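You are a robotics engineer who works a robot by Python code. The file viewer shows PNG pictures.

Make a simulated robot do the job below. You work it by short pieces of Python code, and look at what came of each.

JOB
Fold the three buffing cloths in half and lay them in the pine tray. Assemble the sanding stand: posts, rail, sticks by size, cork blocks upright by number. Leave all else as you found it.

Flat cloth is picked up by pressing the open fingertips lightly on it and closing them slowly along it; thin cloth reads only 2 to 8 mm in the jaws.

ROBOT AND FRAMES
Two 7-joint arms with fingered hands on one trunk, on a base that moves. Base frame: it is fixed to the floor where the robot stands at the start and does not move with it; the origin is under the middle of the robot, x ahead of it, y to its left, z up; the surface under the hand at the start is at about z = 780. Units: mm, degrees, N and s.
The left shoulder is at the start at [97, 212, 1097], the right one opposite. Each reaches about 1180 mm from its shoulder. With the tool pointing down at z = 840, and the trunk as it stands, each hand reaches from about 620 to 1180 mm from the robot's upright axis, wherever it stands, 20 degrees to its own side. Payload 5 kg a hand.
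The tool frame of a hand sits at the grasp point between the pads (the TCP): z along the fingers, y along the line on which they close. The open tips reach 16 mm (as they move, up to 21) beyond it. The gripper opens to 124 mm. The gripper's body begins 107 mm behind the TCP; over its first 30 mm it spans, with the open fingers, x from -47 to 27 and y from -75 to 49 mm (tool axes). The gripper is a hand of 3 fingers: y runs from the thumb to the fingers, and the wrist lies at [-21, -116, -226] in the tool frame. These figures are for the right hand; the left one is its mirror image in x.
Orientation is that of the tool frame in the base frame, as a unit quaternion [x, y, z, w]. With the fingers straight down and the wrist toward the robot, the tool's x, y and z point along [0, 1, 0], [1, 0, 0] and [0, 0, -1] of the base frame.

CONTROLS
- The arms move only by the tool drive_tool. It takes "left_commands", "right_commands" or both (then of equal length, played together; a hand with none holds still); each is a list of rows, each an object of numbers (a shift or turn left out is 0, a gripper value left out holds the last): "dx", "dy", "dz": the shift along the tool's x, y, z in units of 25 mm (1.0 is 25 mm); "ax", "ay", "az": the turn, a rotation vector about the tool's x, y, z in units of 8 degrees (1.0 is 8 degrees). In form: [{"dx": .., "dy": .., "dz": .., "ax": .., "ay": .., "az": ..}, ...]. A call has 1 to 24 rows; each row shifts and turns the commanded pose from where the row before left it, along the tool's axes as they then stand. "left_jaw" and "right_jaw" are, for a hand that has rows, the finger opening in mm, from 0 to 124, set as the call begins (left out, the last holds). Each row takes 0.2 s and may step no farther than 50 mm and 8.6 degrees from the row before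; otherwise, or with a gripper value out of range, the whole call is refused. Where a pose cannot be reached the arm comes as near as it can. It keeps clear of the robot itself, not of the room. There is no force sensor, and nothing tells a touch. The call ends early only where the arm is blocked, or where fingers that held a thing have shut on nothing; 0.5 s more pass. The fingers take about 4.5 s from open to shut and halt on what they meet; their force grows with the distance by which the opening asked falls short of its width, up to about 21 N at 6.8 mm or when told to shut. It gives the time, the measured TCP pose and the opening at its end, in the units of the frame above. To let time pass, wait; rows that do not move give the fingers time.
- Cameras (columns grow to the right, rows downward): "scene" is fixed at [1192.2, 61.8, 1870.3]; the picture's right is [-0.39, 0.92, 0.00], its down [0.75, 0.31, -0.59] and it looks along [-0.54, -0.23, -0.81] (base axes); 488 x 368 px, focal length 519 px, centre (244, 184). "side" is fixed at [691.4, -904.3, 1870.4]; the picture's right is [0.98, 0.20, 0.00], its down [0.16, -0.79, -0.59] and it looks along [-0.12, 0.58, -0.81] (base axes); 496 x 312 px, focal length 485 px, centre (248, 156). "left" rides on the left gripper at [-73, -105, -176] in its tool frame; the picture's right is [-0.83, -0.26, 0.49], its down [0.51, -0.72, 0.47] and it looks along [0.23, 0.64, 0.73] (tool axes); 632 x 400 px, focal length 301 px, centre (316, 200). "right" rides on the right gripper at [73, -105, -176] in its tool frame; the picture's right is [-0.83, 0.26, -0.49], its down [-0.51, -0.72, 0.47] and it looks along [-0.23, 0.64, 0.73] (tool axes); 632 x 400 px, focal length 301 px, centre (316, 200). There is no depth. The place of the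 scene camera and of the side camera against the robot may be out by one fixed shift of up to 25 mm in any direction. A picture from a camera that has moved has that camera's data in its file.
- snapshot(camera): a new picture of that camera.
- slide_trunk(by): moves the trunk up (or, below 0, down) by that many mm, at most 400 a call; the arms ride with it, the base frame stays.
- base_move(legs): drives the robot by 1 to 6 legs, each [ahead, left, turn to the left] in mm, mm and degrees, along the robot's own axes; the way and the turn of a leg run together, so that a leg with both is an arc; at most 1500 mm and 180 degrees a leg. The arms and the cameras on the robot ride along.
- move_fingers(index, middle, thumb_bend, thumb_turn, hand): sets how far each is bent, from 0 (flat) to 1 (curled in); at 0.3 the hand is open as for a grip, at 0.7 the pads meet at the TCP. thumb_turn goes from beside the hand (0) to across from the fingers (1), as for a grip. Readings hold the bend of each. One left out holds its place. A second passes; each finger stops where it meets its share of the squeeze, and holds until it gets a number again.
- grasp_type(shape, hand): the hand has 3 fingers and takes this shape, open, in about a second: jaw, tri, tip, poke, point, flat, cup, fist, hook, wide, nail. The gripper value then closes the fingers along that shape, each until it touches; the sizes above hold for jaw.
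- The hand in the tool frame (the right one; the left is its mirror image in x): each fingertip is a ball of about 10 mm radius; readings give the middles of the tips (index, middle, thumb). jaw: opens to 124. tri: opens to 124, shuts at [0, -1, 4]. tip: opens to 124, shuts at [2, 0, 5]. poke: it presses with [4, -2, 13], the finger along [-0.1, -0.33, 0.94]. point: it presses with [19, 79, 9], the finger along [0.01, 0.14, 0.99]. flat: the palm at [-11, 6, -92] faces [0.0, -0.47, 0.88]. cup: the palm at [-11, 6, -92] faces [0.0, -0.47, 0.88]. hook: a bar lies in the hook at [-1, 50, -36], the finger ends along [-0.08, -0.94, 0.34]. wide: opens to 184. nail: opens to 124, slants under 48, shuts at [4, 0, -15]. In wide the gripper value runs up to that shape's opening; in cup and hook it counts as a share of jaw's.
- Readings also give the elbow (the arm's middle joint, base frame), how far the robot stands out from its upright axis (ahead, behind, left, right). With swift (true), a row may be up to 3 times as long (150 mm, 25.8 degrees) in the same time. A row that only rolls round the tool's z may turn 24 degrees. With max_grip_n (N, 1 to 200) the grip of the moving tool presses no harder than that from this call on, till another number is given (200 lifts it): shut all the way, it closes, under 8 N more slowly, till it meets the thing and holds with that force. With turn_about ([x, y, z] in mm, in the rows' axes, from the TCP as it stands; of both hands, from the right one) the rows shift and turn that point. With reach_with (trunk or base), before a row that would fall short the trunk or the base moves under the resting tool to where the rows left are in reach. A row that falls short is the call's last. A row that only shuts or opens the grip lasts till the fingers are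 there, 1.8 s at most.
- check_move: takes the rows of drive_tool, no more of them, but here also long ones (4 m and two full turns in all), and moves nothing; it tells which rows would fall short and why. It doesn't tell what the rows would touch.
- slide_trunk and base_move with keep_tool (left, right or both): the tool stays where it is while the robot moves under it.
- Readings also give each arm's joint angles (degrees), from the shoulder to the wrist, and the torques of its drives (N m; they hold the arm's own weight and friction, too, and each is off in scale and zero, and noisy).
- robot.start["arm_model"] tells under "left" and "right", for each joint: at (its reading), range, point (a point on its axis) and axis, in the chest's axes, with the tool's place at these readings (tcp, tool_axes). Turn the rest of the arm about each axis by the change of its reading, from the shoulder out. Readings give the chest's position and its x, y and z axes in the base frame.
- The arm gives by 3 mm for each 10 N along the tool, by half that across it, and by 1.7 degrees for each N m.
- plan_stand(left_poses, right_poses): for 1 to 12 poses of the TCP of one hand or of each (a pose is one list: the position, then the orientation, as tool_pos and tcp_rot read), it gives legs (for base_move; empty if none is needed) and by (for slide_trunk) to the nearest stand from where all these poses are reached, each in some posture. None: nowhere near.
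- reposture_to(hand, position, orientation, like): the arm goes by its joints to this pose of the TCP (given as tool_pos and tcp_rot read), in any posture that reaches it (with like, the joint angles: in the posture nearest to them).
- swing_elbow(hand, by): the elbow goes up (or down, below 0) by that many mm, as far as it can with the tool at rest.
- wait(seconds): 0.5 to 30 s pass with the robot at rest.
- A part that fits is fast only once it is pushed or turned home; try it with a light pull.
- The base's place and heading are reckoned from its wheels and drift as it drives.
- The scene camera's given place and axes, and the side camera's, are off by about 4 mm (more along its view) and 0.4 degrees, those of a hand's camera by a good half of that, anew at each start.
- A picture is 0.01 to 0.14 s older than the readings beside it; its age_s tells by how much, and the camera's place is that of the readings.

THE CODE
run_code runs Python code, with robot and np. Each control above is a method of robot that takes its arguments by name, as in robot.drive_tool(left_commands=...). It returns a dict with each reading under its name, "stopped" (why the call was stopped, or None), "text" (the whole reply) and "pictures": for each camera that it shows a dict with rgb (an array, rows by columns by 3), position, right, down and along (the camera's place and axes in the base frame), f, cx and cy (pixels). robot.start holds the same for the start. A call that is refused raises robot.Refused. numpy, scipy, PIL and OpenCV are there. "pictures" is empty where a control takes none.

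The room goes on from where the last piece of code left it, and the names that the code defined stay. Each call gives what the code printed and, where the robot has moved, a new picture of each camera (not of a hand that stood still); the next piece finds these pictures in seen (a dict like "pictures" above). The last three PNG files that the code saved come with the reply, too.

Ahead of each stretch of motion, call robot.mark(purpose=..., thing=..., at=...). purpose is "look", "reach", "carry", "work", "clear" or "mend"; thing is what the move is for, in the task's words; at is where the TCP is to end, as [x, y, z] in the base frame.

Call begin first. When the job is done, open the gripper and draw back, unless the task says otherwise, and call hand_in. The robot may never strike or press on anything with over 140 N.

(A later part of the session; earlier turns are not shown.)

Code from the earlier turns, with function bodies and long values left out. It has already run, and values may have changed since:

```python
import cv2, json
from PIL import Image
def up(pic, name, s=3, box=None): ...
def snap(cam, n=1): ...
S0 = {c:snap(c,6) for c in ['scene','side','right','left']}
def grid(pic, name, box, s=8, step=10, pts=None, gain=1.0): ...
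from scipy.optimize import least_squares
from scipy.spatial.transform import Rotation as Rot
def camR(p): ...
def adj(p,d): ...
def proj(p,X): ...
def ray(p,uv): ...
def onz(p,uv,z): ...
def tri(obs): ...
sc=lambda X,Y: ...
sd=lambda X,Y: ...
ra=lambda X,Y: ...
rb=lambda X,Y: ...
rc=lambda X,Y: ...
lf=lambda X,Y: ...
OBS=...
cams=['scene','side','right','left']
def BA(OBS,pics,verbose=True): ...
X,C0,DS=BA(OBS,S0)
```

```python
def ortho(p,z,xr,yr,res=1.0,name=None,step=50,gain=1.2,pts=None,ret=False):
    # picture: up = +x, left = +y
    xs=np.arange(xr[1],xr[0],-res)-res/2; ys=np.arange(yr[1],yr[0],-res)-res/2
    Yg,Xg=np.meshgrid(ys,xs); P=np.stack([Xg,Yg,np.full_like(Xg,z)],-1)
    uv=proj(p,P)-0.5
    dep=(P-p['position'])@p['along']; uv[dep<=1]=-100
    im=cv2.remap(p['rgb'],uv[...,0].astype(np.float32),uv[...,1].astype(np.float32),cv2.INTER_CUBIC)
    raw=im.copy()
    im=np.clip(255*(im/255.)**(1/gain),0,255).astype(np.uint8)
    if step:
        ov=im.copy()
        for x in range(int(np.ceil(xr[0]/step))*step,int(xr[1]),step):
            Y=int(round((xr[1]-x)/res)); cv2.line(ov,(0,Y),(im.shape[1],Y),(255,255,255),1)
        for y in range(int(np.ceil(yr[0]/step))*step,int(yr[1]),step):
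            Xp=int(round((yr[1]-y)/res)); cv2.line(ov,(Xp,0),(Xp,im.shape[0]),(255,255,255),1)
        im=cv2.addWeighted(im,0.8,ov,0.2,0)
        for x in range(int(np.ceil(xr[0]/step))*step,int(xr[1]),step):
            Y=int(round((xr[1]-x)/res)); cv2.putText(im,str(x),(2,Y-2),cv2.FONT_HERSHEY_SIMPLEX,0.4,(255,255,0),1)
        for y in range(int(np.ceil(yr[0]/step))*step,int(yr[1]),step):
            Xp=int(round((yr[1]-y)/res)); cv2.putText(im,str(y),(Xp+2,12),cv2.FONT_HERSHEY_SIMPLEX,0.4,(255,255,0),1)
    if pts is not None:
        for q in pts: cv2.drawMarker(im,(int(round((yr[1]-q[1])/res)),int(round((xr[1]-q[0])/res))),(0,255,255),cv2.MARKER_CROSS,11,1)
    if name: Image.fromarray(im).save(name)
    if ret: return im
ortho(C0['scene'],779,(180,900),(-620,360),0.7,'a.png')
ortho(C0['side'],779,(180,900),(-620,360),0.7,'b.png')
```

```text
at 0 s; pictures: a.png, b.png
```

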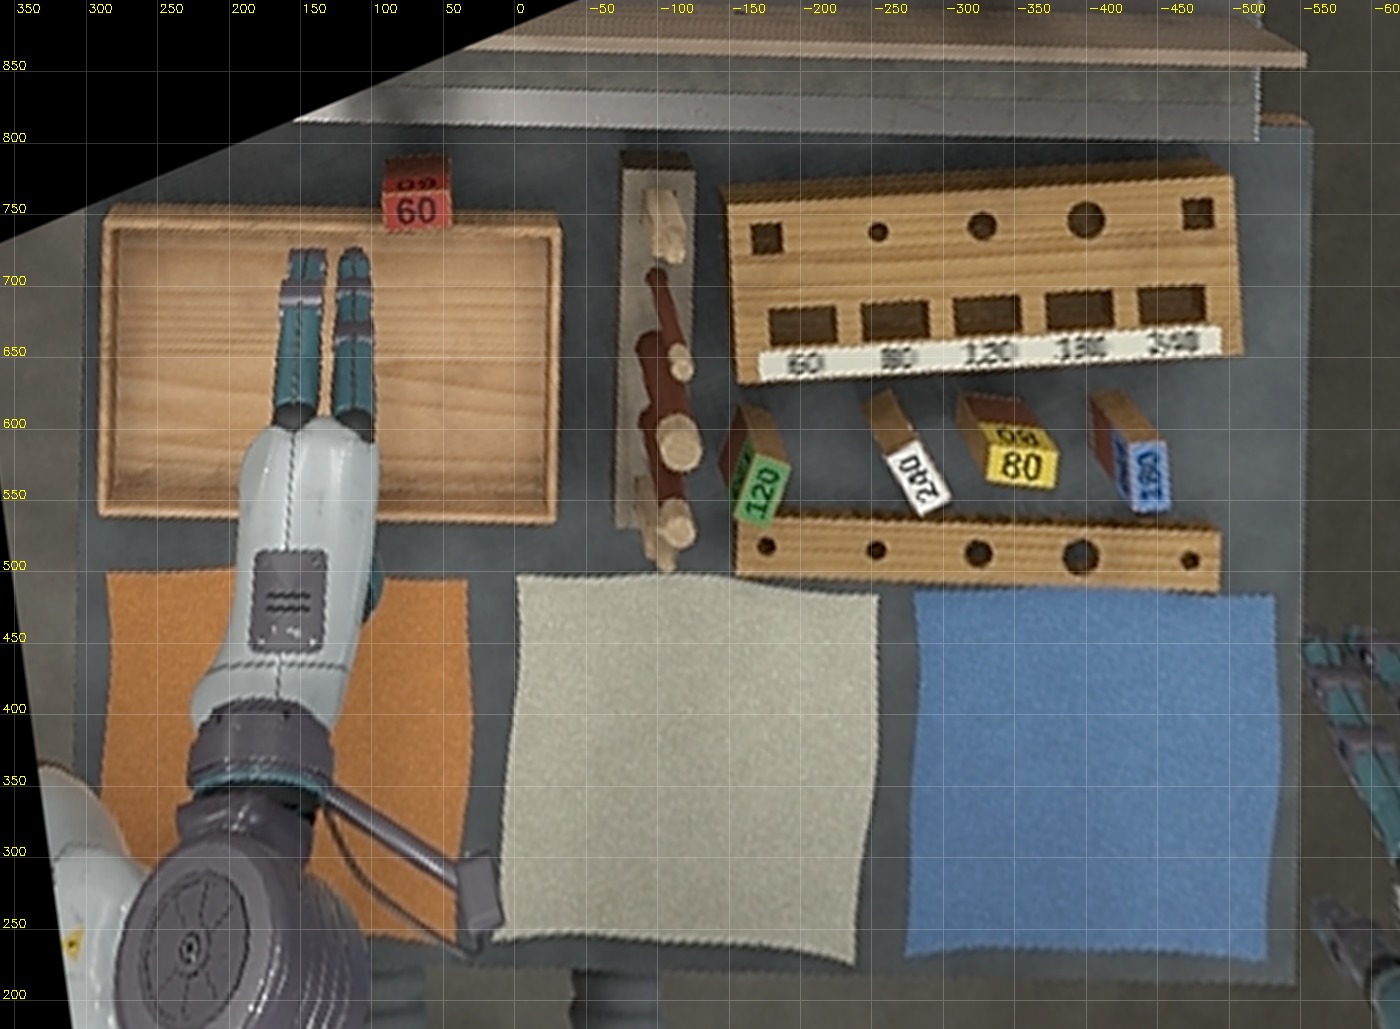

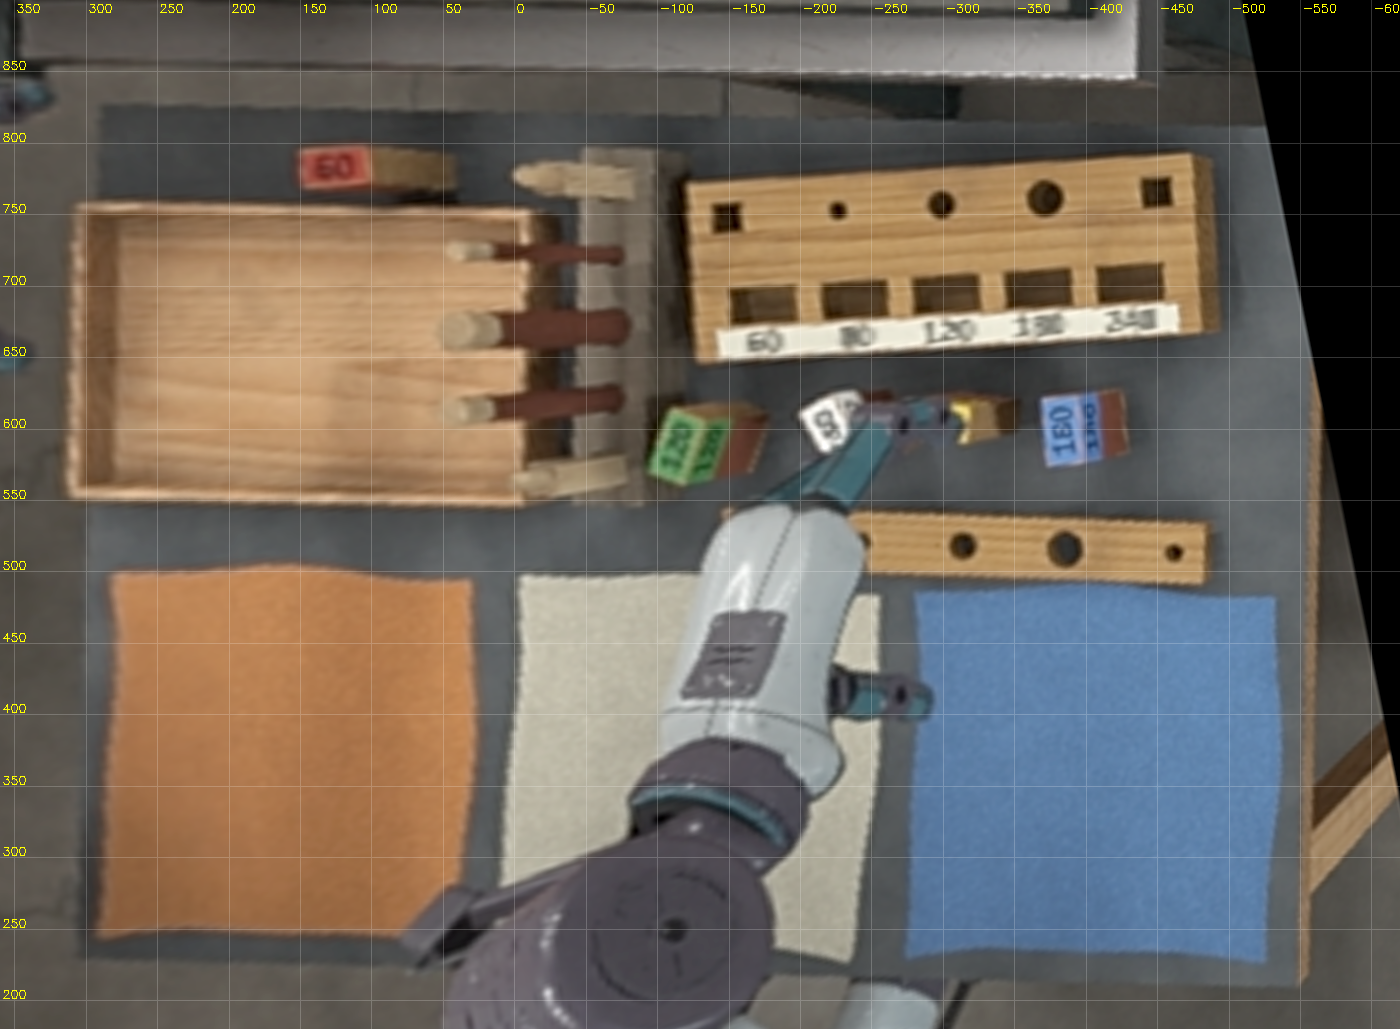

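```python
for uv in [(853/3,207/3),(1415/3,372/3),(345/3,68/3),(0,440/3)]:
    print('floor',onz(C0['scene'],uv,0))
grid(S0['scene'],'a.png',(285,215,488,368),s=6,gain=1.3)
grid(S0['side'],'b.png',(245,40,360,170),s=8,gain=1.2)
grid(S0['scene'],'c.png',(260,0,488,170),s=5,gain=1.8)
def Rdown(yaw=0,pitch=0,roll=0):
    # yaw: heading of tool y in the base frame; pitch: fingers lean toward the tool's +y (deg); roll about tool y
    R0=np.array([[0,1,0],[1,0,0],[0,0,-1.]]).T
    return Rot.from_euler('z',yaw,degrees=True).as_matrix()@R0@Rot.from_euler('x',-pitch,degrees=True).as_matrix()@Rot.from_euler('y',roll,degrees=True).as_matrix()
def pose(p,R): return [float(v) for v in p]+Rot.from_matrix(R).as_quat().tolist()
for yaw in (0,15,30):
  for yc,xc in ((161,372),(-120,368),(-404,360)):
    L=[pose([xc,yc+95,797],Rdown(-yaw)),pose([xc,yc+95,980],Rdown(-yaw)),pose([720,132+95,810],Rdown(-yaw)),pose([590,132+95,950],Rdown(-yaw))]
    R_=[pose([xc,yc-95,797],Rdown(yaw)),pose([xc,yc-95,980],Rdown(yaw)),pose([720,132-95,810],Rdown(yaw)),pose([590,132-95,950],Rdown(yaw))]
    r=robot.plan_stand(left_poses=L,right_poses=R_); print(yaw,yc,r['text'])
```

```text
floor [-796.5 -577.5    0. ]
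floor [-780.7  392.1    0. ]
floor [ -786.8 -1604.7    -0. ]
floor [  216.9 -1623.1     0. ]
0 161 legs: [[-150.0, -75.0, 0.0], [0.0, 0.0, 15.0]]
by: 0.0
0 -120 legs: [[-150.0, 150.0, 0.0]]
by: 0.0
0 -404 legs: [[0.0, 75.0, 0.0]]
by: 0.0
15 161 legs: [[-75.0, -150.0, 0.0]]
by: 100.0
15 -120 legs: [[-150.0, 150.0, 0.0]]
by: 0.0
15 -404 legs: []
by: 0.0
30 161 legs: [[-150.0, 0.0, 0.0]]
by: 0.0
30 -120 legs: [[-150.0, 75.0, 0.0]]
by: 0.0
30 -404 legs: []
by: 0.0
at 0 s; pictures: scene, side, a.png, b.png, c.png
```

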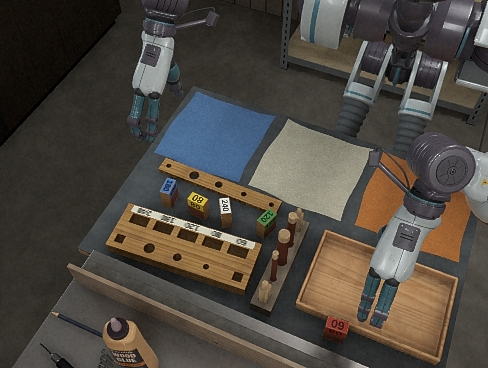

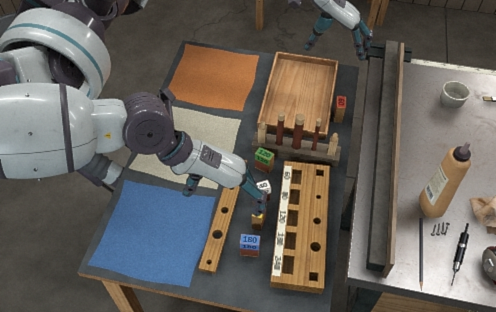

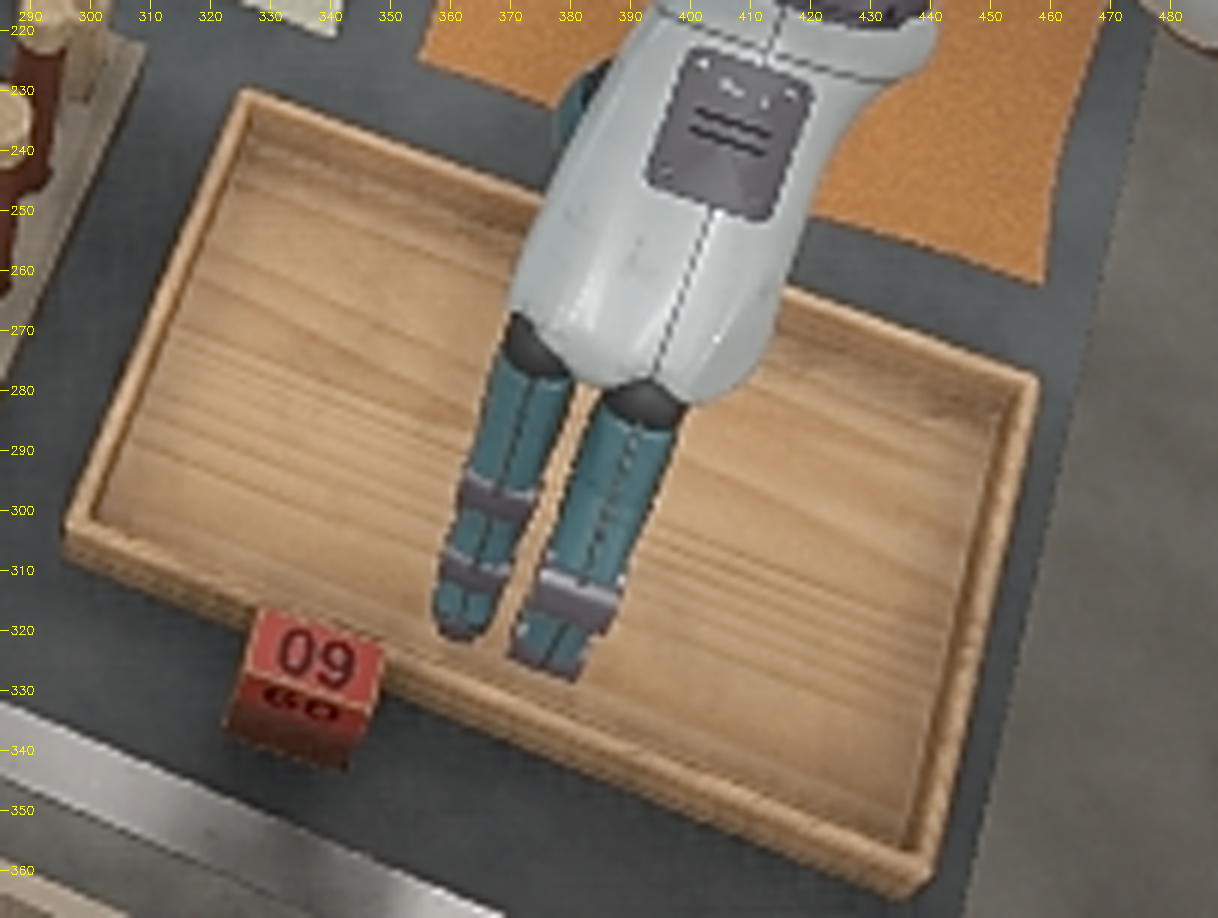

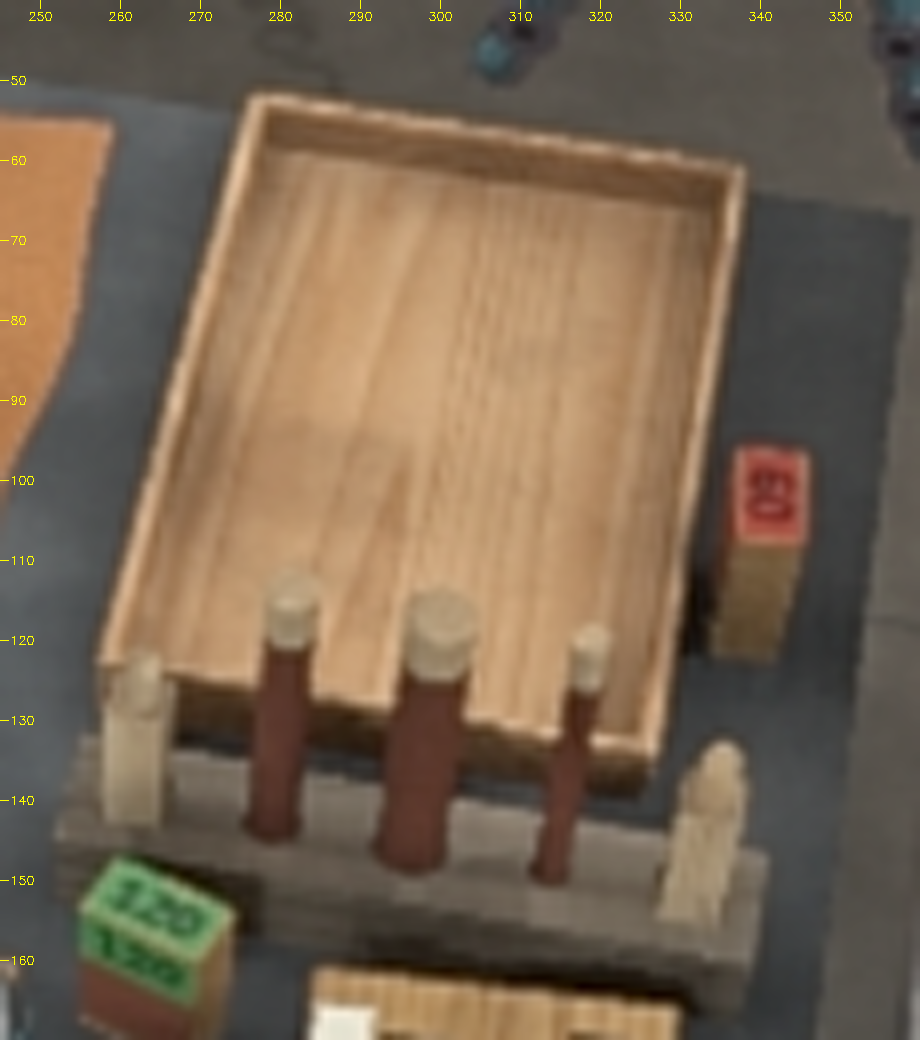

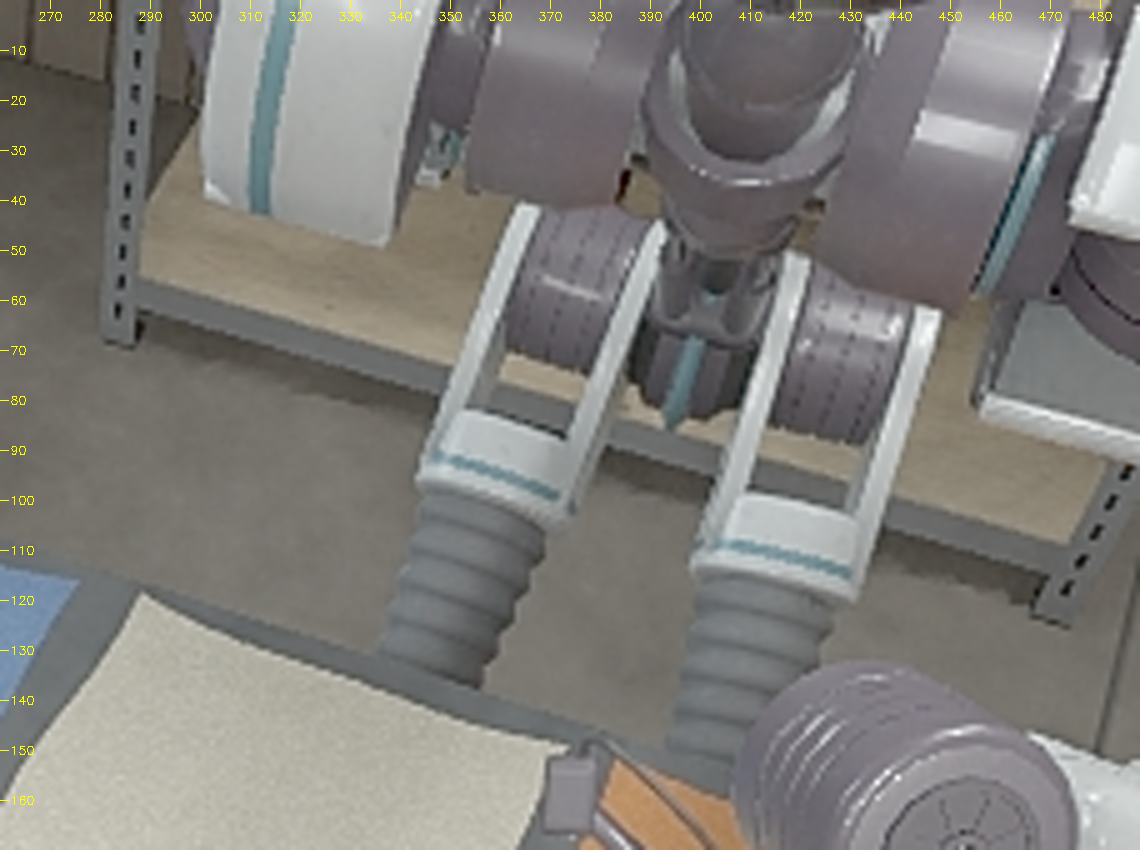

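```python
sa=lambda X,Y:(285+X/6,215+Y/6); sb=lambda X,Y:(245+X/8,40+Y/8)
def T(name,**k):
    x,r=tri([(C0[c],uv) for c,uv in k.items()]); print(name,x,r); return x
T('tray nr',scene=sa(243,88),side=sb(99,664))
T('tray nl',scene=sa(1040,378),side=sb(250,92))
T('tray fl',scene=sa(932,882),side=sb(747,168))
T('tray fr',scene=sa(62,527),side=sb(660,756),left=lf(678,460))
T('tray floor fr',left=lf(680,524),scene=sa(97,516))
T('stickM',scene=sc(1184,395),side=sb(293,592))
T('postF tip',scene=sc(1022,792),side=sb(724,752),right=ra(517,192),left=lf(889,118))
T('postN tip',scene=sc(1228,356),side=sb(143,660))
T('postF sh a',right=ra(447,272),left=lf(868,222))
T('postF sh b',right=ra(542,320),left=lf(957,180))
T('60 a',left=lf(328,425),scene=sa(247,672),side=sb(803,542))
T('60 b',left=lf(371,490),scene=sa(260,607),side=sb(730,542))
T('60 c',left=lf(238,573),scene=sa(387,642),side=sb(738,445))
T('60 d',left=lf(197,505),scene=sa(375,705),side=sb(809,450))
T('180 a',scene=sc(388,252),side=sd(421,812),right=rb(840,777))
T('180 b',scene=sc(446,267),side=sd(421,812),right=rb(840,777))
T('180 c',scene=sc(388,252),side=sd(418,870),right=rb(942,820))
T('180 d',scene=sc(488,178),side=sd(305,804),right=rb(772,960))
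T('180 e',scene=sc(433,165),side=sd(300,862),right=rb(877,1000))
T('120 a',scene=sc(970,422),side=sd(478,358),right=ra(358,1013))
T('120 b',scene=sc(1017,456),side=sd(505,320),right=ra(265,913))
AM=robot.start['arm_model']
def fk(hand,q):
    m=AM[hand]; R=np.eye(3); t=np.zeros(3); pts=[];axs=[]
    for i in range(7):
        a=np.array(m['axis'][i]); p=np.array(m['point'][i]); a=a/np.linalg.norm(a)
        pts.append(R@p+t); axs.append(R@a)
        Ri=Rot.from_rotvec(a*np.radians(q[i]-m['at'][i])).as_matrix()
        t=t+R@(p-Ri@p); R=R@Ri
    return R@np.array(m['tcp'])+t, R@np.array(m['tool_axes']).T, np.array(pts),np.array(axs)
ST=robot.start
Rc=np.array(ST['chest axes']).T; pc=np.array(ST['chest position'])
for h in('left','right'):
    p,R,pts,_=fk(h,ST[h+'_joint angles']); print(Rc@p+pc, Rc@pts[3]+pc, Rc@pts[5]+pc, Rc@pts[6]+pc)
```

```text
tray nr [549.7 -27.2 803.8] [-0.   0.  -0.  -0.1]
tray nl [553.9 285.5 802.8] [-0.   0.  -0.1 -0.1]
tray fl [756.1 283.3 800.2] [-0.2  0.2 -0.3 -0.3]
tray fr [751.3 -31.8 803.7] [-0.1 -0.  -0.7  0.1 -0.2 -0.2]
tray floor fr [738.1 -23.1 794.4] [-0.2  0.1 -0.5 -0.3]
stickM [624.4 -94.3 934.4] [-0.  0. -0. -0.]
postF tip [768.9 -96.3 889.6] [ 0.6  0.3 -0.2 -0.1  0.3 -0.1  0.1  0. ]
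postN tip [574.6 -92.  888.5] [-0.4  0.4 -0.5 -0.5]
postF sh a [759.8 -86.3 866.3] [ 0.2 -0.1  0.   0.2]
postF sh b [ 759.4 -106.   867.3] [-0.8  0.7 -0.1 -0.7]
60 a [791.2  45.2 840.1] [-0.5  0.1 -0.6 -0.4 -0.2  0.4]
60 b [767.6  43.3 839.7] [ 0.1  0.2 -0.1 -0.1  0.5 -0.2]
60 c [763.3  87.1 841.2] [-0.3 -0.1 -0.2 -0.1 -0.6  0.4]
60 d [787.2  89.4 842.2] [-0.3 -0.2 -0.3  0.2 -1.1  0.1]
180 a [ 625.8 -405.4  846.9] [ 7.8  1.1 -0.5  1.4  3.7 -0.1]
180 b [ 625.2 -401.1  843.4] [ 0.  -0.1 -0.4  0.4 -0.1 -0.3]
180 c [ 627.9 -425.9  843.1] [ 0.1  0.  -0.7  0.5 -0.1 -0.5]
180 d [ 581.  -405.7  845.3] [-0.4 -0.   0.2 -0.1 -0.1  0.1]
180 e [ 583.7 -429.5  844. ] [-0.2  0.2  0.1 -0.4  0.   0.2]
120 a [ 610.6 -180.5  841.8] [-0.1 -0.2 -0.2  1.1 -0.3 -0.4]
120 b [ 618.8 -157.6  843.4] [-0.1 -0.1 -0.1  0.7 -0.2 -0.2]
[727.3 105.4 995.9] [ 467.7  514.3 1063.8] [ 611.6  126.1 1221.5] [ 644.7  126.2 1177.5]
[ 548.1 -432.3 1038.9] [  29.  -621.7 1337. ] [ 431.4 -451.3 1264.3] [ 464.7 -451.8 1220.4]
at 0 s; pictures: none, as the robot has not moved
```

```python
def ik(hand,p,R,q0,base=(0,0,0),Rc_=None,pc_=None,w=0.02):
    Rc_=Rc if Rc_ is None else Rc_; pc_=pc if pc_ is None else pc_
    Rb=Rot.from_euler('z',base[2],degrees=True).as_matrix()
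    Rw=Rb@Rc_; pw=Rb@pc_+np.array([base[0],base[1],0])
    pt=Rw.T@(np.array(p)-pw); Rt=Rw.T@R
    rg=np.array(AM[hand]['range']); mid=rg.mean(1); half=(rg[:,1]-rg[:,0])/2
    def f(q):
        pp,RR,pts,_=fk(hand,q)
        return np.r_[(pp-pt),Rot.from_matrix(RR@Rt.T).as_rotvec()*300,((q-mid)/half)**3*1.0,(q-q0)*0.001]
    r=least_squares(f,np.clip(q0,rg[:,0]+1,rg[:,1]-1),bounds=(rg[:,0],rg[:,1]),max_nfev=60)
    q=r.x; err=np.linalg.norm(r.fun[:6]); marg=np.minimum(q-rg[:,0],rg[:,1]-q)
    el=Rw@fk(hand,q)[2][3]+pw
    return q,err,marg,el
qL0=np.array(ST['left_joint angles']); qR0=np.array(ST['right_joint angles'])
import time; t0=time.time()
for base in [(-220,-80,0),(-300,-80,0)]:
  for yaw in (0,20):
    print('base',base,'yaw',yaw)
    for nm,(xc,yc,z) in dict(o=(372,161,797),c=(368,-120,797),b=(360,-404,797),t1=(725,128,930),t2=(600,128,810)).items():
        s=''
        for h,sg,q0 in(('left',1,qL0),('right',-1,qR0)):
            q,e,m,el=ik(h,[xc,yc+sg*90,z],Rdown(-sg*yaw),q0,base)
            s+=f' {h[0]} e{e:.0f} m{m.min():.0f}(j{m.argmin()+1}) q{np.round(q).astype(int)} el{np.round(el).astype(int)}'
        print(nm,s)
print(time.time()-t0)
```

```text
base (-220, -80, 0) yaw 0
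o  l e0 m8(j4) q[ 84  82 -58 136  48 -66  60] el[ -39  602 1048] r e100 m0(j2) q[-66 147  90 131  41 -84  97] el[ 289 -522 1012]
c  l e0 m7(j4) q[118  43 -94 137  43 -91  94] el[ 246  434 1044] r e0 m4(j4) q[-33 131  54 140  44 -70 102] el[ 197 -634 1198]
b  l e0 m22(j6) q[ 128    4 -101  113   53  -93  112] el[ 357  128 1107] r e0 m11(j4) q[ 39  99 -20 133  53 -47  59] el[ -93 -766 1163]
t1  l e0 m38(j6) q[111  44 -60  82  57 -77  32] el[ 237  441 1024] r e143 m0(j2) q[-52 147  90  97  55 -60  72] el[ 297 -522 1115]
t2  l e0 m39(j4) q[103  58 -68 105  53 -69  48] el[ 143  519 1000] r e101 m0(j2) q[-62 147  90 107  45 -68  81] el[ 294 -522 1044]
base (-220, -80, 0) yaw 20
o  l e0 m12(j4) q[ 77  85 -50 132  62 -54  34] el[ -58  605 1058] r e70 m0(j2) q[-66 147  90 129  41 -74  80] el[ 289 -522 1012]
c  l e0 m8(j4) q[108  49 -83 136  44 -79  69] el[205 468 999] r e0 m6(j4) q[-30 126  50 138  44 -54  82] el[ 164 -661 1203]
b  l e0 m28(j4) q[121  10 -95 116  46 -86  89] el[ 352  178 1052] r e0 m16(j4) q[ 48  99 -28 128  72 -37  25] el[-104 -767 1161]
t1  l e0 m44(j6) q[112  45 -60  77  71 -71   8] el[ 233  446 1031] r e125 m0(j2) q[-52 147  90  94  63 -51  51] el[ 297 -522 1114]
t2  l e0 m43(j4) q[ 98  58 -61 101  65 -62  21] el[132 522 986] r e78 m0(j2) q[-62 147  90 105  50 -58  62] el[ 294 -522 1044]
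base (-300, -80, 0) yaw 0
o  l e0 m18(j4) q[ 92  74 -63 126  50 -67  55] el[ -59  583 1023] r e101 m0(j2) q[-65 147  90 122  41 -78  92] el[ 211 -522 1021]
c  l e0 m18(j4) q[115  42 -89 126  44 -86  85] el[ 169  427 1031] r e0 m14(j2) q[-35 133  57 129  48 -65  95] el[ 132 -622 1193]
b  l e0 m25(j6) q[124   6 -98 104  50 -90 101] el[ 276  146 1079] r e0 m21(j4) q[ -2 104  21 123  57 -44  59] el[ -95 -752 1181]
t1  l e0 m42(j6) q[115  35 -60  63  56 -73  23] el[ 205  378 1039] r e180 m0(j2) q[-53 147  90  90  55 -53  68] el[ 218 -522 1107]
t2  l e0 m47(j6) q[104  50 -66  91  53 -68  40] el[113 476 989] r e127 m0(j2) q[-62 147  90 100  46 -61  77] el[ 215 -522 1045]
base (-300, -80, 0) yaw 20
o  l e0 m22(j4) q[ 87  76 -56 122  64 -57  28] el[ -75  588 1020] r e73 m0(j2) q[-65 147  90 121  44 -68  74] el[ 211 -522 1021]
c  l e0 m19(j4) q[107  46 -79 125  46 -75  60] el[138 453 992] r e0 m17(j4) q[-32 130  53 127  51 -48  74] el[ 107 -642 1202]
b  l e0 m33(j6) q[117  11 -91 107  45 -82  79] el[ 268  189 1028] r e0 m26(j4) q[ 58  80 -26 118  71 -56  15] el[-134 -759 1016]
t1  l e0 m46(j6) q[116  34 -59  57  70 -69  -2] el[ 206  376 1044] r e165 m0(j2) q[-53 147  90  88  63 -45  46] el[ 218 -522 1106]
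t2  l e0 m53(j6) q[102  50 -62  87  66 -62  13] el[107 478 979] r e107 m0(j2) q[-61 147  90  97  52 -51  56] el[ 215 -522 1045]
2.735886335372925
at 0 s; pictures: none, as the robot has not moved
```

```python
qN=np.array([105,50,-62,110,55,-70,45.])
for base in [(-240,-60,0),(-240,0,0),(-280,0,0)]:
  for yaw in (0,15):
    print('base',base,'yaw',yaw)
    for nm,(xc,yc,z,pt) in dict(o=(372,161,797,0),c=(368,-120,797,0),b=(360,-404,797,0),bu=(360,-404,980,0),t1=(725,128,930,0),t2=(610,128,810,30)).items():
        s=''
        for h,sg,q0 in(('left',1,qN),('right',-1,qN)):
            q,e,m,el=ik(h,[xc,yc+sg*90,z],Rdown(-sg*yaw,pt),q0,base)
            s+=f' {h[0]} e{e:.0f} m{m.min():.0f}(j{m.argmin()+1}) q{np.round(q).astype(int)} el{np.round(el).astype(int)}'
        print(nm,s)
```

```text
base (-240, -60, 0) yaw 0
o  l e0 m10(j4) q[ 89  78 -62 134  48 -69  61] el[ -27  613 1033] r e0 m23(j4) q[ 125   18 -100  121   49  -91  106] el[ 324 -383 1089]
c  l e0 m11(j4) q[119  40 -94 133  43 -90  94] el[ 242  434 1047] r e0 m7(j4) q[109  58 -83 137  42 -84  80] el[ 131 -657 1018]
b  l e0 m23(j6) q[ 127    2 -100  109   52  -92  109] el[ 336  134 1098] r e0 m15(j4) q[ 66  93 -43 129  56 -52  50] el[-121 -751 1111]
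bu  l e0 m21(j6) q[143   3 -91 108  70 -94 104] el[ 315  143 1239] r e0 m16(j4) q[ 59  96 -12 128  79 -66  40] el[-129 -748 1154]
t1  l e0 m42(j6) q[117  42 -67  78  59 -73  34] el[ 232  447 1051] r e0 m33(j2) q[124  10 -79  67  53 -78  56] el[ 334 -324 1088]
t2  l e0 m31(j4) q[ 75  55 -45 113  13 -55  58] el[ 66 527 884] r e0 m33(j6) q[ 91  18 -68 103  -4 -82  69] el[ 249 -389  846]
base (-240, -60, 0) yaw 15
o  l e0 m12(j4) q[ 83  80 -56 132  56 -60  42] el[ -45  617 1036] r e0 m22(j4) q[119  22 -94 122  45 -86  88] el[ 310 -420 1044]
c  l e0 m11(j4) q[111  44 -86 133  43 -82  75] el[ 213  461 1008] r e0 m8(j4) q[102  61 -75 136  46 -75  61] el[ 101 -673  999]
b  l e0 m28(j6) q[121   7 -96 111  47 -87  93] el[ 335  171 1059] r e0 m19(j4) q[ 69  94 -46 125  70 -43  26] el[-127 -751 1118]
bu  l e0 m26(j6) q[138   7 -88 110  66 -89  89] el[ 324  174 1203] r e0 m20(j4) q[ 65  97 -18 124  90 -60  20] el[-137 -748 1157]
t1  l e0 m45(j6) q[115  42 -63  75  68 -70  15] el[ 230  448 1041] r e0 m35(j2) q[122  12 -75  67  58 -72  40] el[ 331 -340 1073]
t2  l e0 m34(j4) q[ 74  58 -43 110  30 -39  40] el[ 48 545 901] r e0 m39(j4) q[ 95  25 -71 105   6 -66  65] el[ 247 -443  876]
base (-240, 0, 0) yaw 0
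o  l e0 m8(j4) q[ 97  71 -70 136  45 -76  68] el[  29  653 1019] r e0 m18(j4) q[123  26 -98 126  47 -92 102] el[ 303 -388 1073]
c  l e0 m15(j4) q[120  32 -95 129  44 -93  98] el[ 280  433 1050] r e0 m7(j4) q[102  66 -76 137  43 -80  73] el[  68 -634 1015]
b  l e0 m18(j2) q[125  -5 -99 101  53 -93 108] el[ 331  137 1090] r e0 m20(j4) q[ 70  98 -49 124  63 -44  42] el[-145 -689 1142]
bu  l e0 m19(j2) q[143  -4 -91 100  70 -94 104] el[ 311  144 1236] r e0 m21(j4) q[ 23  81  34 123  76 -80  28] el[-127 -687 1035]
t1  l e0 m40(j6) q[118  38 -70  79  58 -75  39] el[ 252  481 1055] r e0 m37(j6) q[123  17 -77  72  54 -78  55] el[ 325 -315 1081]
t2  l e0 m30(j4) q[ 82  51 -54 114   9 -61  64] el[104 567 889] r e0 m35(j6) q[ 90  25 -65 107  -2 -80  68] el[ 229 -381  846]
base (-240, 0, 0) yaw 15
o  l e0 m10(j4) q[ 91  73 -63 134  52 -66  49] el[   6  660 1015] r e0 m17(j4) q[117  30 -92 127  44 -85  84] el[ 283 -422 1031]
c  l e0 m14(j4) q[115  36 -90 130  43 -84  81] el[ 258  464 1023] r e0 m8(j4) q[ 96  69 -68 136  49 -70  54] el[  42 -645 1006]
b  l e0 m22(j2) q[121  -1 -95 104  47 -87  92] el[ 333  171 1056] r e0 m24(j4) q[ 73  98 -52 120  79 -38  15] el[-148 -690 1140]
bu  l e0 m23(j2) q[138   0 -88 103  66 -88  89] el[ 323  174 1204] r e0 m25(j4) q[ 22  80  35 119  85 -76  10] el[-129 -687 1032]
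t1  l e0 m44(j6) q[116  38 -65  77  65 -71  20] el[ 248  484 1043] r e0 m42(j2) q[122  19 -77  71  61 -71  38] el[ 321 -332 1078]
t2  l e0 m33(j4) q[ 81  56 -53 111  23 -43  49] el[ 83 590 907] r e0 m36(j4) q[ 94  32 -70 108   8 -62  65] el[ 226 -436  888]
base (-280, 0, 0) yaw 0
o  l e0 m13(j4) q[ 99  68 -71 131  46 -75  65] el[  12  642 1014] r e0 m23(j4) q[122  26 -96 121  46 -89  97] el[ 261 -391 1064]
c  l e0 m20(j4) q[116  32 -91 124  43 -92  92] el[ 236  434 1029] r e0 m12(j4) q[103  63 -76 132  44 -78  70] el[  47 -624 1012]
b  l e0 m19(j2) q[124  -4 -97  97  51 -91 103] el[ 292  144 1078] r e0 m25(j4) q[ 69  92 -44 119  64 -49  39] el[-155 -691 1102]
bu  l e0 m20(j2) q[141  -3 -91  96  68 -92  99] el[ 276  149 1222] r e0 m26(j4) q[ 48 100  -5 118  84 -59  32] el[-165 -684 1182]
t1  l e0 m42(j6) q[118  34 -68  70  57 -73  34] el[ 232  448 1053] r e0 m36(j2) q[122  13 -75  62  53 -76  49] el[ 291 -282 1078]
t2  l e0 m36(j4) q[ 83  48 -53 108  10 -58  61] el[ 85 547 883] r e0 m40(j6) q[ 99  26 -74 101   3 -75  75] el[ 219 -387  903]
base (-280, 0, 0) yaw 15
o  l e0 m15(j4) q[ 94  70 -64 129  53 -66  46] el[  -9  649 1007] r e0 m22(j4) q[115  30 -89 122  44 -83  79] el[ 242 -422 1022]
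c  l e0 m19(j4) q[114  36 -88 125  44 -82  76] el[ 218  461 1015] r e0 m14(j4) q[ 97  66 -68 130  50 -69  51] el[  24 -634 1000]
b  l e0 m23(j2) q[120   0 -93 100  46 -85  87] el[ 293  177 1045] r e0 m29(j4) q[ 70  92 -45 115  79 -43  13] el[-157 -691 1104]
bu  l e0 m23(j2) q[137   0 -87  99  64 -87  84] el[ 286  178 1190] r e0 m30(j4) q[ 54  95  -8 114  92 -61  10] el[-160 -689 1142]
t1  l e0 m45(j6) q[116  34 -64  67  65 -70  15] el[ 230  450 1044] r e0 m37(j2) q[121  14 -72  61  59 -70  32] el[ 289 -296 1070]
t2  l e0 m39(j4) q[ 84  52 -54 105  25 -41  46] el[ 68 572 905] r e0 m42(j4) q[102  32 -78 102  10 -58  70] el[ 210 -433  933]
at 0 s; pictures: none, as the robot has not moved
```

```python
from scipy.interpolate import PchipInterpolator, CubicHermiteSpline
print('left furniture', onz(C0['side'],(778/3,88/3),0), onz(C0['side'],(1115/3,85/3),0))
LAST={}; CMD={}; LOG=[]
def meas(h,r=None):
    r=LAST['r'] if r is None else r
    return np.array(r[h+'_tool_pos'],float), Rot.from_quat(r[h+'_tcp_rot']).as_matrix()
def sync(h=None):
    for k in ([h] if h else ['left','right']): CMD[k]=meas(k)
def ypr(R):
    R0=np.array([[0,1,0],[1,0,0],[0,0,-1.]]).T
    e=Rot.from_matrix(R0.T@R).as_euler('ZXY',degrees=True); return np.array([-e[0],-e[1],e[2]])
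def take(r):
    old=LAST.get('r',{}); n=dict(old); n.update(r); LAST['r']=n; LOG.append({k:v for k,v in r.items() if k!='pictures'}); return r
def show(hs=('left','right')):
    r=LAST['r']
    print('t',r['clock'],'stopped',r['stopped'],'base',r.get('robot x, y, heading'),'chest',r.get('chest position'))
    for h in hs:
        p,R=meas(h); e=p-CMD[h][0] if h in CMD else None
        print(' ',h,p,'ypr',ypr(R),'err',e,'w',r[h+'_width'],'tips',r[h+'_fingertips'],'\n     q',r[h+'_joint angles'],'tq',r[h+'_joint torques'],'el',r[h+'_elbow'],'bend',r[h+'_bend'])
def plan(W,v=40,a=6.5,ease=True):
    # W: {hand:[(p,R) or (p,R,v),...]} ; returns sampled poses per hand
    hs=list(W); n=len(W[hs[0]])
    Pp={h:np.array([CMD[h][0]]+[np.array(w[0],float) for w in W[h]]) for h in hs}
    Rr={h:[CMD[h][1]]+[w[1] for w in W[h]] for h in hs}
    dt=[]
    for i in range(n):
        vi=min([w[i][2] if len(w[i])>2 else v for w in W.values()])
        dt.append(max(0.6,max(max(np.linalg.norm(Pp[h][i+1]-Pp[h][i])/vi,np.degrees(Rot.from_matrix(Rr[h][i].T@Rr[h][i+1]).magnitude())/a) for h in hs)))
    dt=np.array(dt)
    if ease: dt[0]+=0.7; dt[-1]+=0.7
    t=np.r_[0,np.cumsum(dt)]; N=int(np.ceil(t[-1]))
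    while True:
        out={}; ok=True
        for h in hs:
            Rm=Rr[h][len(Rr[h])//2]
            Y=np.c_[Pp[h],[Rot.from_matrix(R@Rm.T).as_rotvec() for R in Rr[h]]]
            D=PchipInterpolator(t,Y).derivative()(t)
            D[0]=(Y[1]-Y[0])/dt[0]*(0.4 if ease else 1); D[-1]=(Y[-1]-Y[-2])/dt[-1]*(0.3 if ease else 1)
            S=CubicHermiteSpline(t,Y,D)(np.linspace(0,t[-1],N+1))
            out[h]=[(s[:3],Rot.from_rotvec(s[3:]).as_matrix()@Rm) for s in S]
            for A,B in zip(out[h][:-1],out[h][1:]):
                if np.linalg.norm(B[0]-A[0])>49 or np.degrees(Rot.from_matrix(A[1].T@B[1]).magnitude())>8.4: ok=False
        if ok: return out
        N+=1
def rows_of(seq):
    rows=[]
    for A,B in zip(seq[:-1],seq[1:]):
        d=A[1].T@(B[0]-A[0])/25; w=np.degrees(Rot.from_matrix(A[1].T@B[1]).as_rotvec())/8
        rows.append(dict(zip(['dx','dy','dz','ax','ay','az'],[round(float(x),5) for x in np.r_[d,w]])))
    return rows
def check(W,**k):
    o=plan(W,**k); N=len(next(iter(o.values())))-1
    if N>24:
        idx=np.unique(np.round(np.linspace(0,N,25)).astype(int)); o={h:[s[i] for i in idx] for h,s in o.items()}
    r=robot.check_move(**{h+'_commands':rows_of(s) for h,s in o.items()}); print(N,'rows:',r['text']); return r
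def play(o,jaw=None,quiet=False,**kw):
    N=len(next(iter(o.values())))-1; i=0
    while i<N:
        j=min(N,i+24); args={h+'_commands':rows_of(s[i:j+1]) for h,s in o.items()}
        if jaw is not None and i==0:
            for h in o:
                jw=jaw.get(h) if isinstance(jaw,dict) else jaw
                if jw is not None: args[h+'_jaw']=float(jw)
        r=take(robot.drive_tool(**args,**kw))
        for h,s in o.items(): CMD[h]=s[j]
        if r['stopped']:
            print('STOPPED',r['stopped']); print(r['text']); break
        i=j
    if not quiet: show(list(o))
    return r
def go(W,jaw=None,v=40,a=6.5,ease=True,quiet=False,**kw): return play(plan(W,v,a,ease),jaw,quiet,**kw)
def mark(purpose,thing,at): robot.mark(purpose=purpose,thing=thing,at=[round(float(x),1) for x in at])
take(ST); sync()
mark('reach','orange buffing cloth',[447,66,996])
r=take(robot.base_move(legs=[[-280,-40,0]])); sync(); show(); print(r['text'])
```

```text
left furniture [ 312.2 1358.7    0. ] [ 966.6 1495.7    0. ]
t 2.6 stopped None base [-276.9, -39.9, 0.2] chest [-199.7, -39.2, 1108.7]
  left [446.8  69.7 996. ] ypr [ 0.5 -0.   0. ] err [0. 0. 0.] w 123.8 tips [[-8.9, 70.9, 4.2], [16.8, 71.9, 5.0], [-0.7, -71.7, 2.0]] 
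     q [118.1, 43.0, -64.5, 118.0, 58.9, -97.7, 65.8] tq [36.31, 1.21, 16.92, -0.02, -1.23, 0.52, -0.21] el [183.9, 477.0, 1064.0] bend [0.3, 0.3, 0.3, 0.97]
  right [ 269.2 -469.2 1038.5] ypr [-0.1  0.2 -0.4] err [0. 0. 0.] w 123.8 tips [[9.6, 70.7, 4.1], [-16.6, 72.7, 5.0], [-0.4, -71.9, 0.7]] 
     q [59.4, 122.3, -16.8, 131.6, 96.0, -46.8, 38.4] tq [9.08, 19.15, 18.84, -3.73, -0.52, 0.93, 0.09] el [-249.0, -661.0, 1336.9] bend [0.3, 0.3, 0.3, 0.97]
clock: 2.6
left_tool_pos: [446.8, 69.7, 996.0]
left_tcp_rot: [0.704, 0.71, 0.0, 0.0]
left_width: 123.8
left_shape: jaw
left_bend: [0.3, 0.3, 0.3, 0.97]
left_fingertips: [[-8.9, 70.9, 4.2], [16.8, 71.9, 5.0], [-0.7, -71.7, 2.0]]
left_joint angles: [118.1, 43.0, -64.5, 118.0, 58.9, -97.7, 65.8]
left_joint torques: [36.31, 1.21, 16.92, -0.02, -1.23, 0.52, -0.21]
left_elbow: [183.9, 477.0, 1064.0]
right_tool_pos: [269.2, -469.2, 1038.5]
right_tcp_rot: [0.708, 0.707, -0.001, 0.004]
right_width: 123.8
right_shape: jaw
right_bend: [0.3, 0.3, 0.3, 0.97]
right_fingertips: [[9.6, 70.7, 4.1], [-16.6, 72.7, 5.0], [-0.4, -71.9, 0.7]]
right_joint angles: [59.4, 122.3, -16.8, 131.6, 96.0, -46.8, 38.4]
right_joint torques: [9.08, 19.15, 18.84, -3.73, -0.52, 0.93, 0.09]
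right_elbow: [-249.0, -661.0, 1336.9]
trunk travel left (down, up): [-286.0, 277.0]
robot x, y, heading: [-276.9, -39.9, 0.2]
stands out: [820.0, 300.0, 600.0, 720.0]
chest position: [-199.7, -39.2, 1108.7]
chest axes: [[0.8125, 0.0037, -0.5829], [-0.0046, 1.0, -0.0001], [0.5829, 0.0028, 0.8125]]
at 3 s; pictures: scene, right, left, side
```

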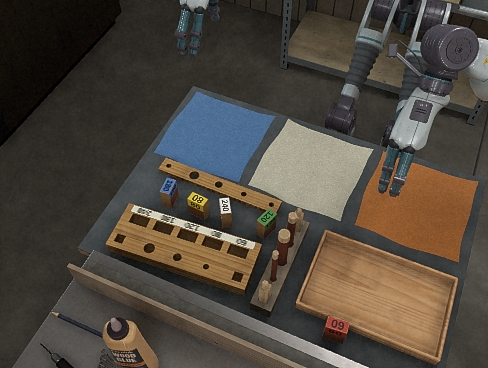

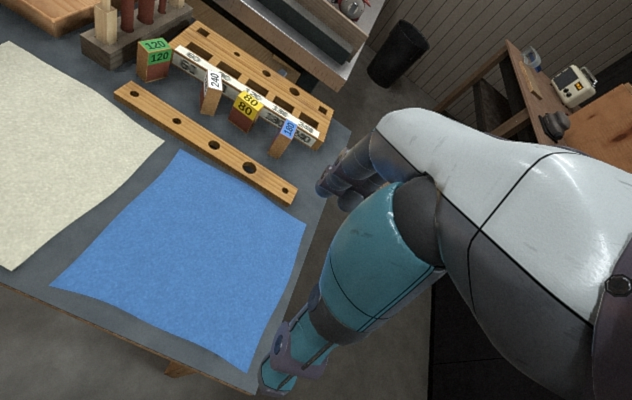

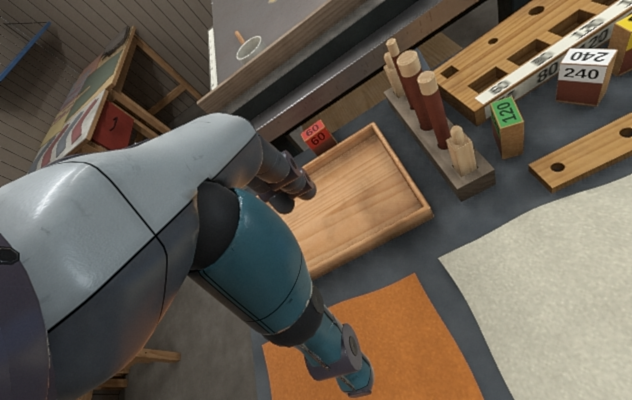

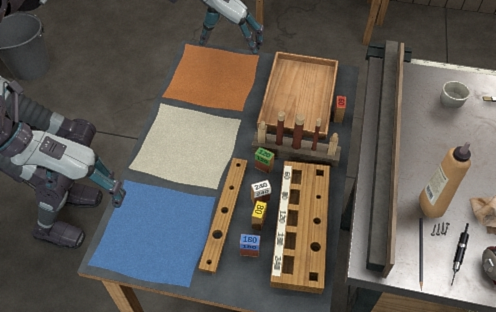

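```python
S1={c:snap(c,6) for c in cams}
def cal(p,c): return adj(p,DS[c]) if c in('scene','side') else p
C1={c:cal(S1[c],c) for c in cams}
im=[ortho(C1[c],780,(200,560),(-560,320),0.65,None,ret=True) for c in cams]
Image.fromarray(np.vstack(im[:2])).save('a.png'); Image.fromarray(np.vstack(im[2:])).save('b.png')
yaw=12
W={'left':[([400,200,960],Rdown(-6)),([373,246,850],Rdown(-yaw)),([373,246,800],Rdown(-yaw))],
   'right':[([350,-120,960],Rdown(6)),([373,76,850],Rdown(yaw)),([373,76,800],Rdown(yaw))]}
check(W)
```

```text
18 rows: every row is in reach
left fingertips at the last pose, as now bent (base frame): [[440.0, 222.0, 796.0], [446.0, 247.0, 795.0], [302.0, 261.0, 798.0]]
right fingertips at the last pose, as now bent (base frame): [[441.0, 99.0, 796.0], [447.0, 75.0, 795.0], [303.0, 61.0, 798.0]]
at 3 s; pictures: scene, side, a.png, b.png
```

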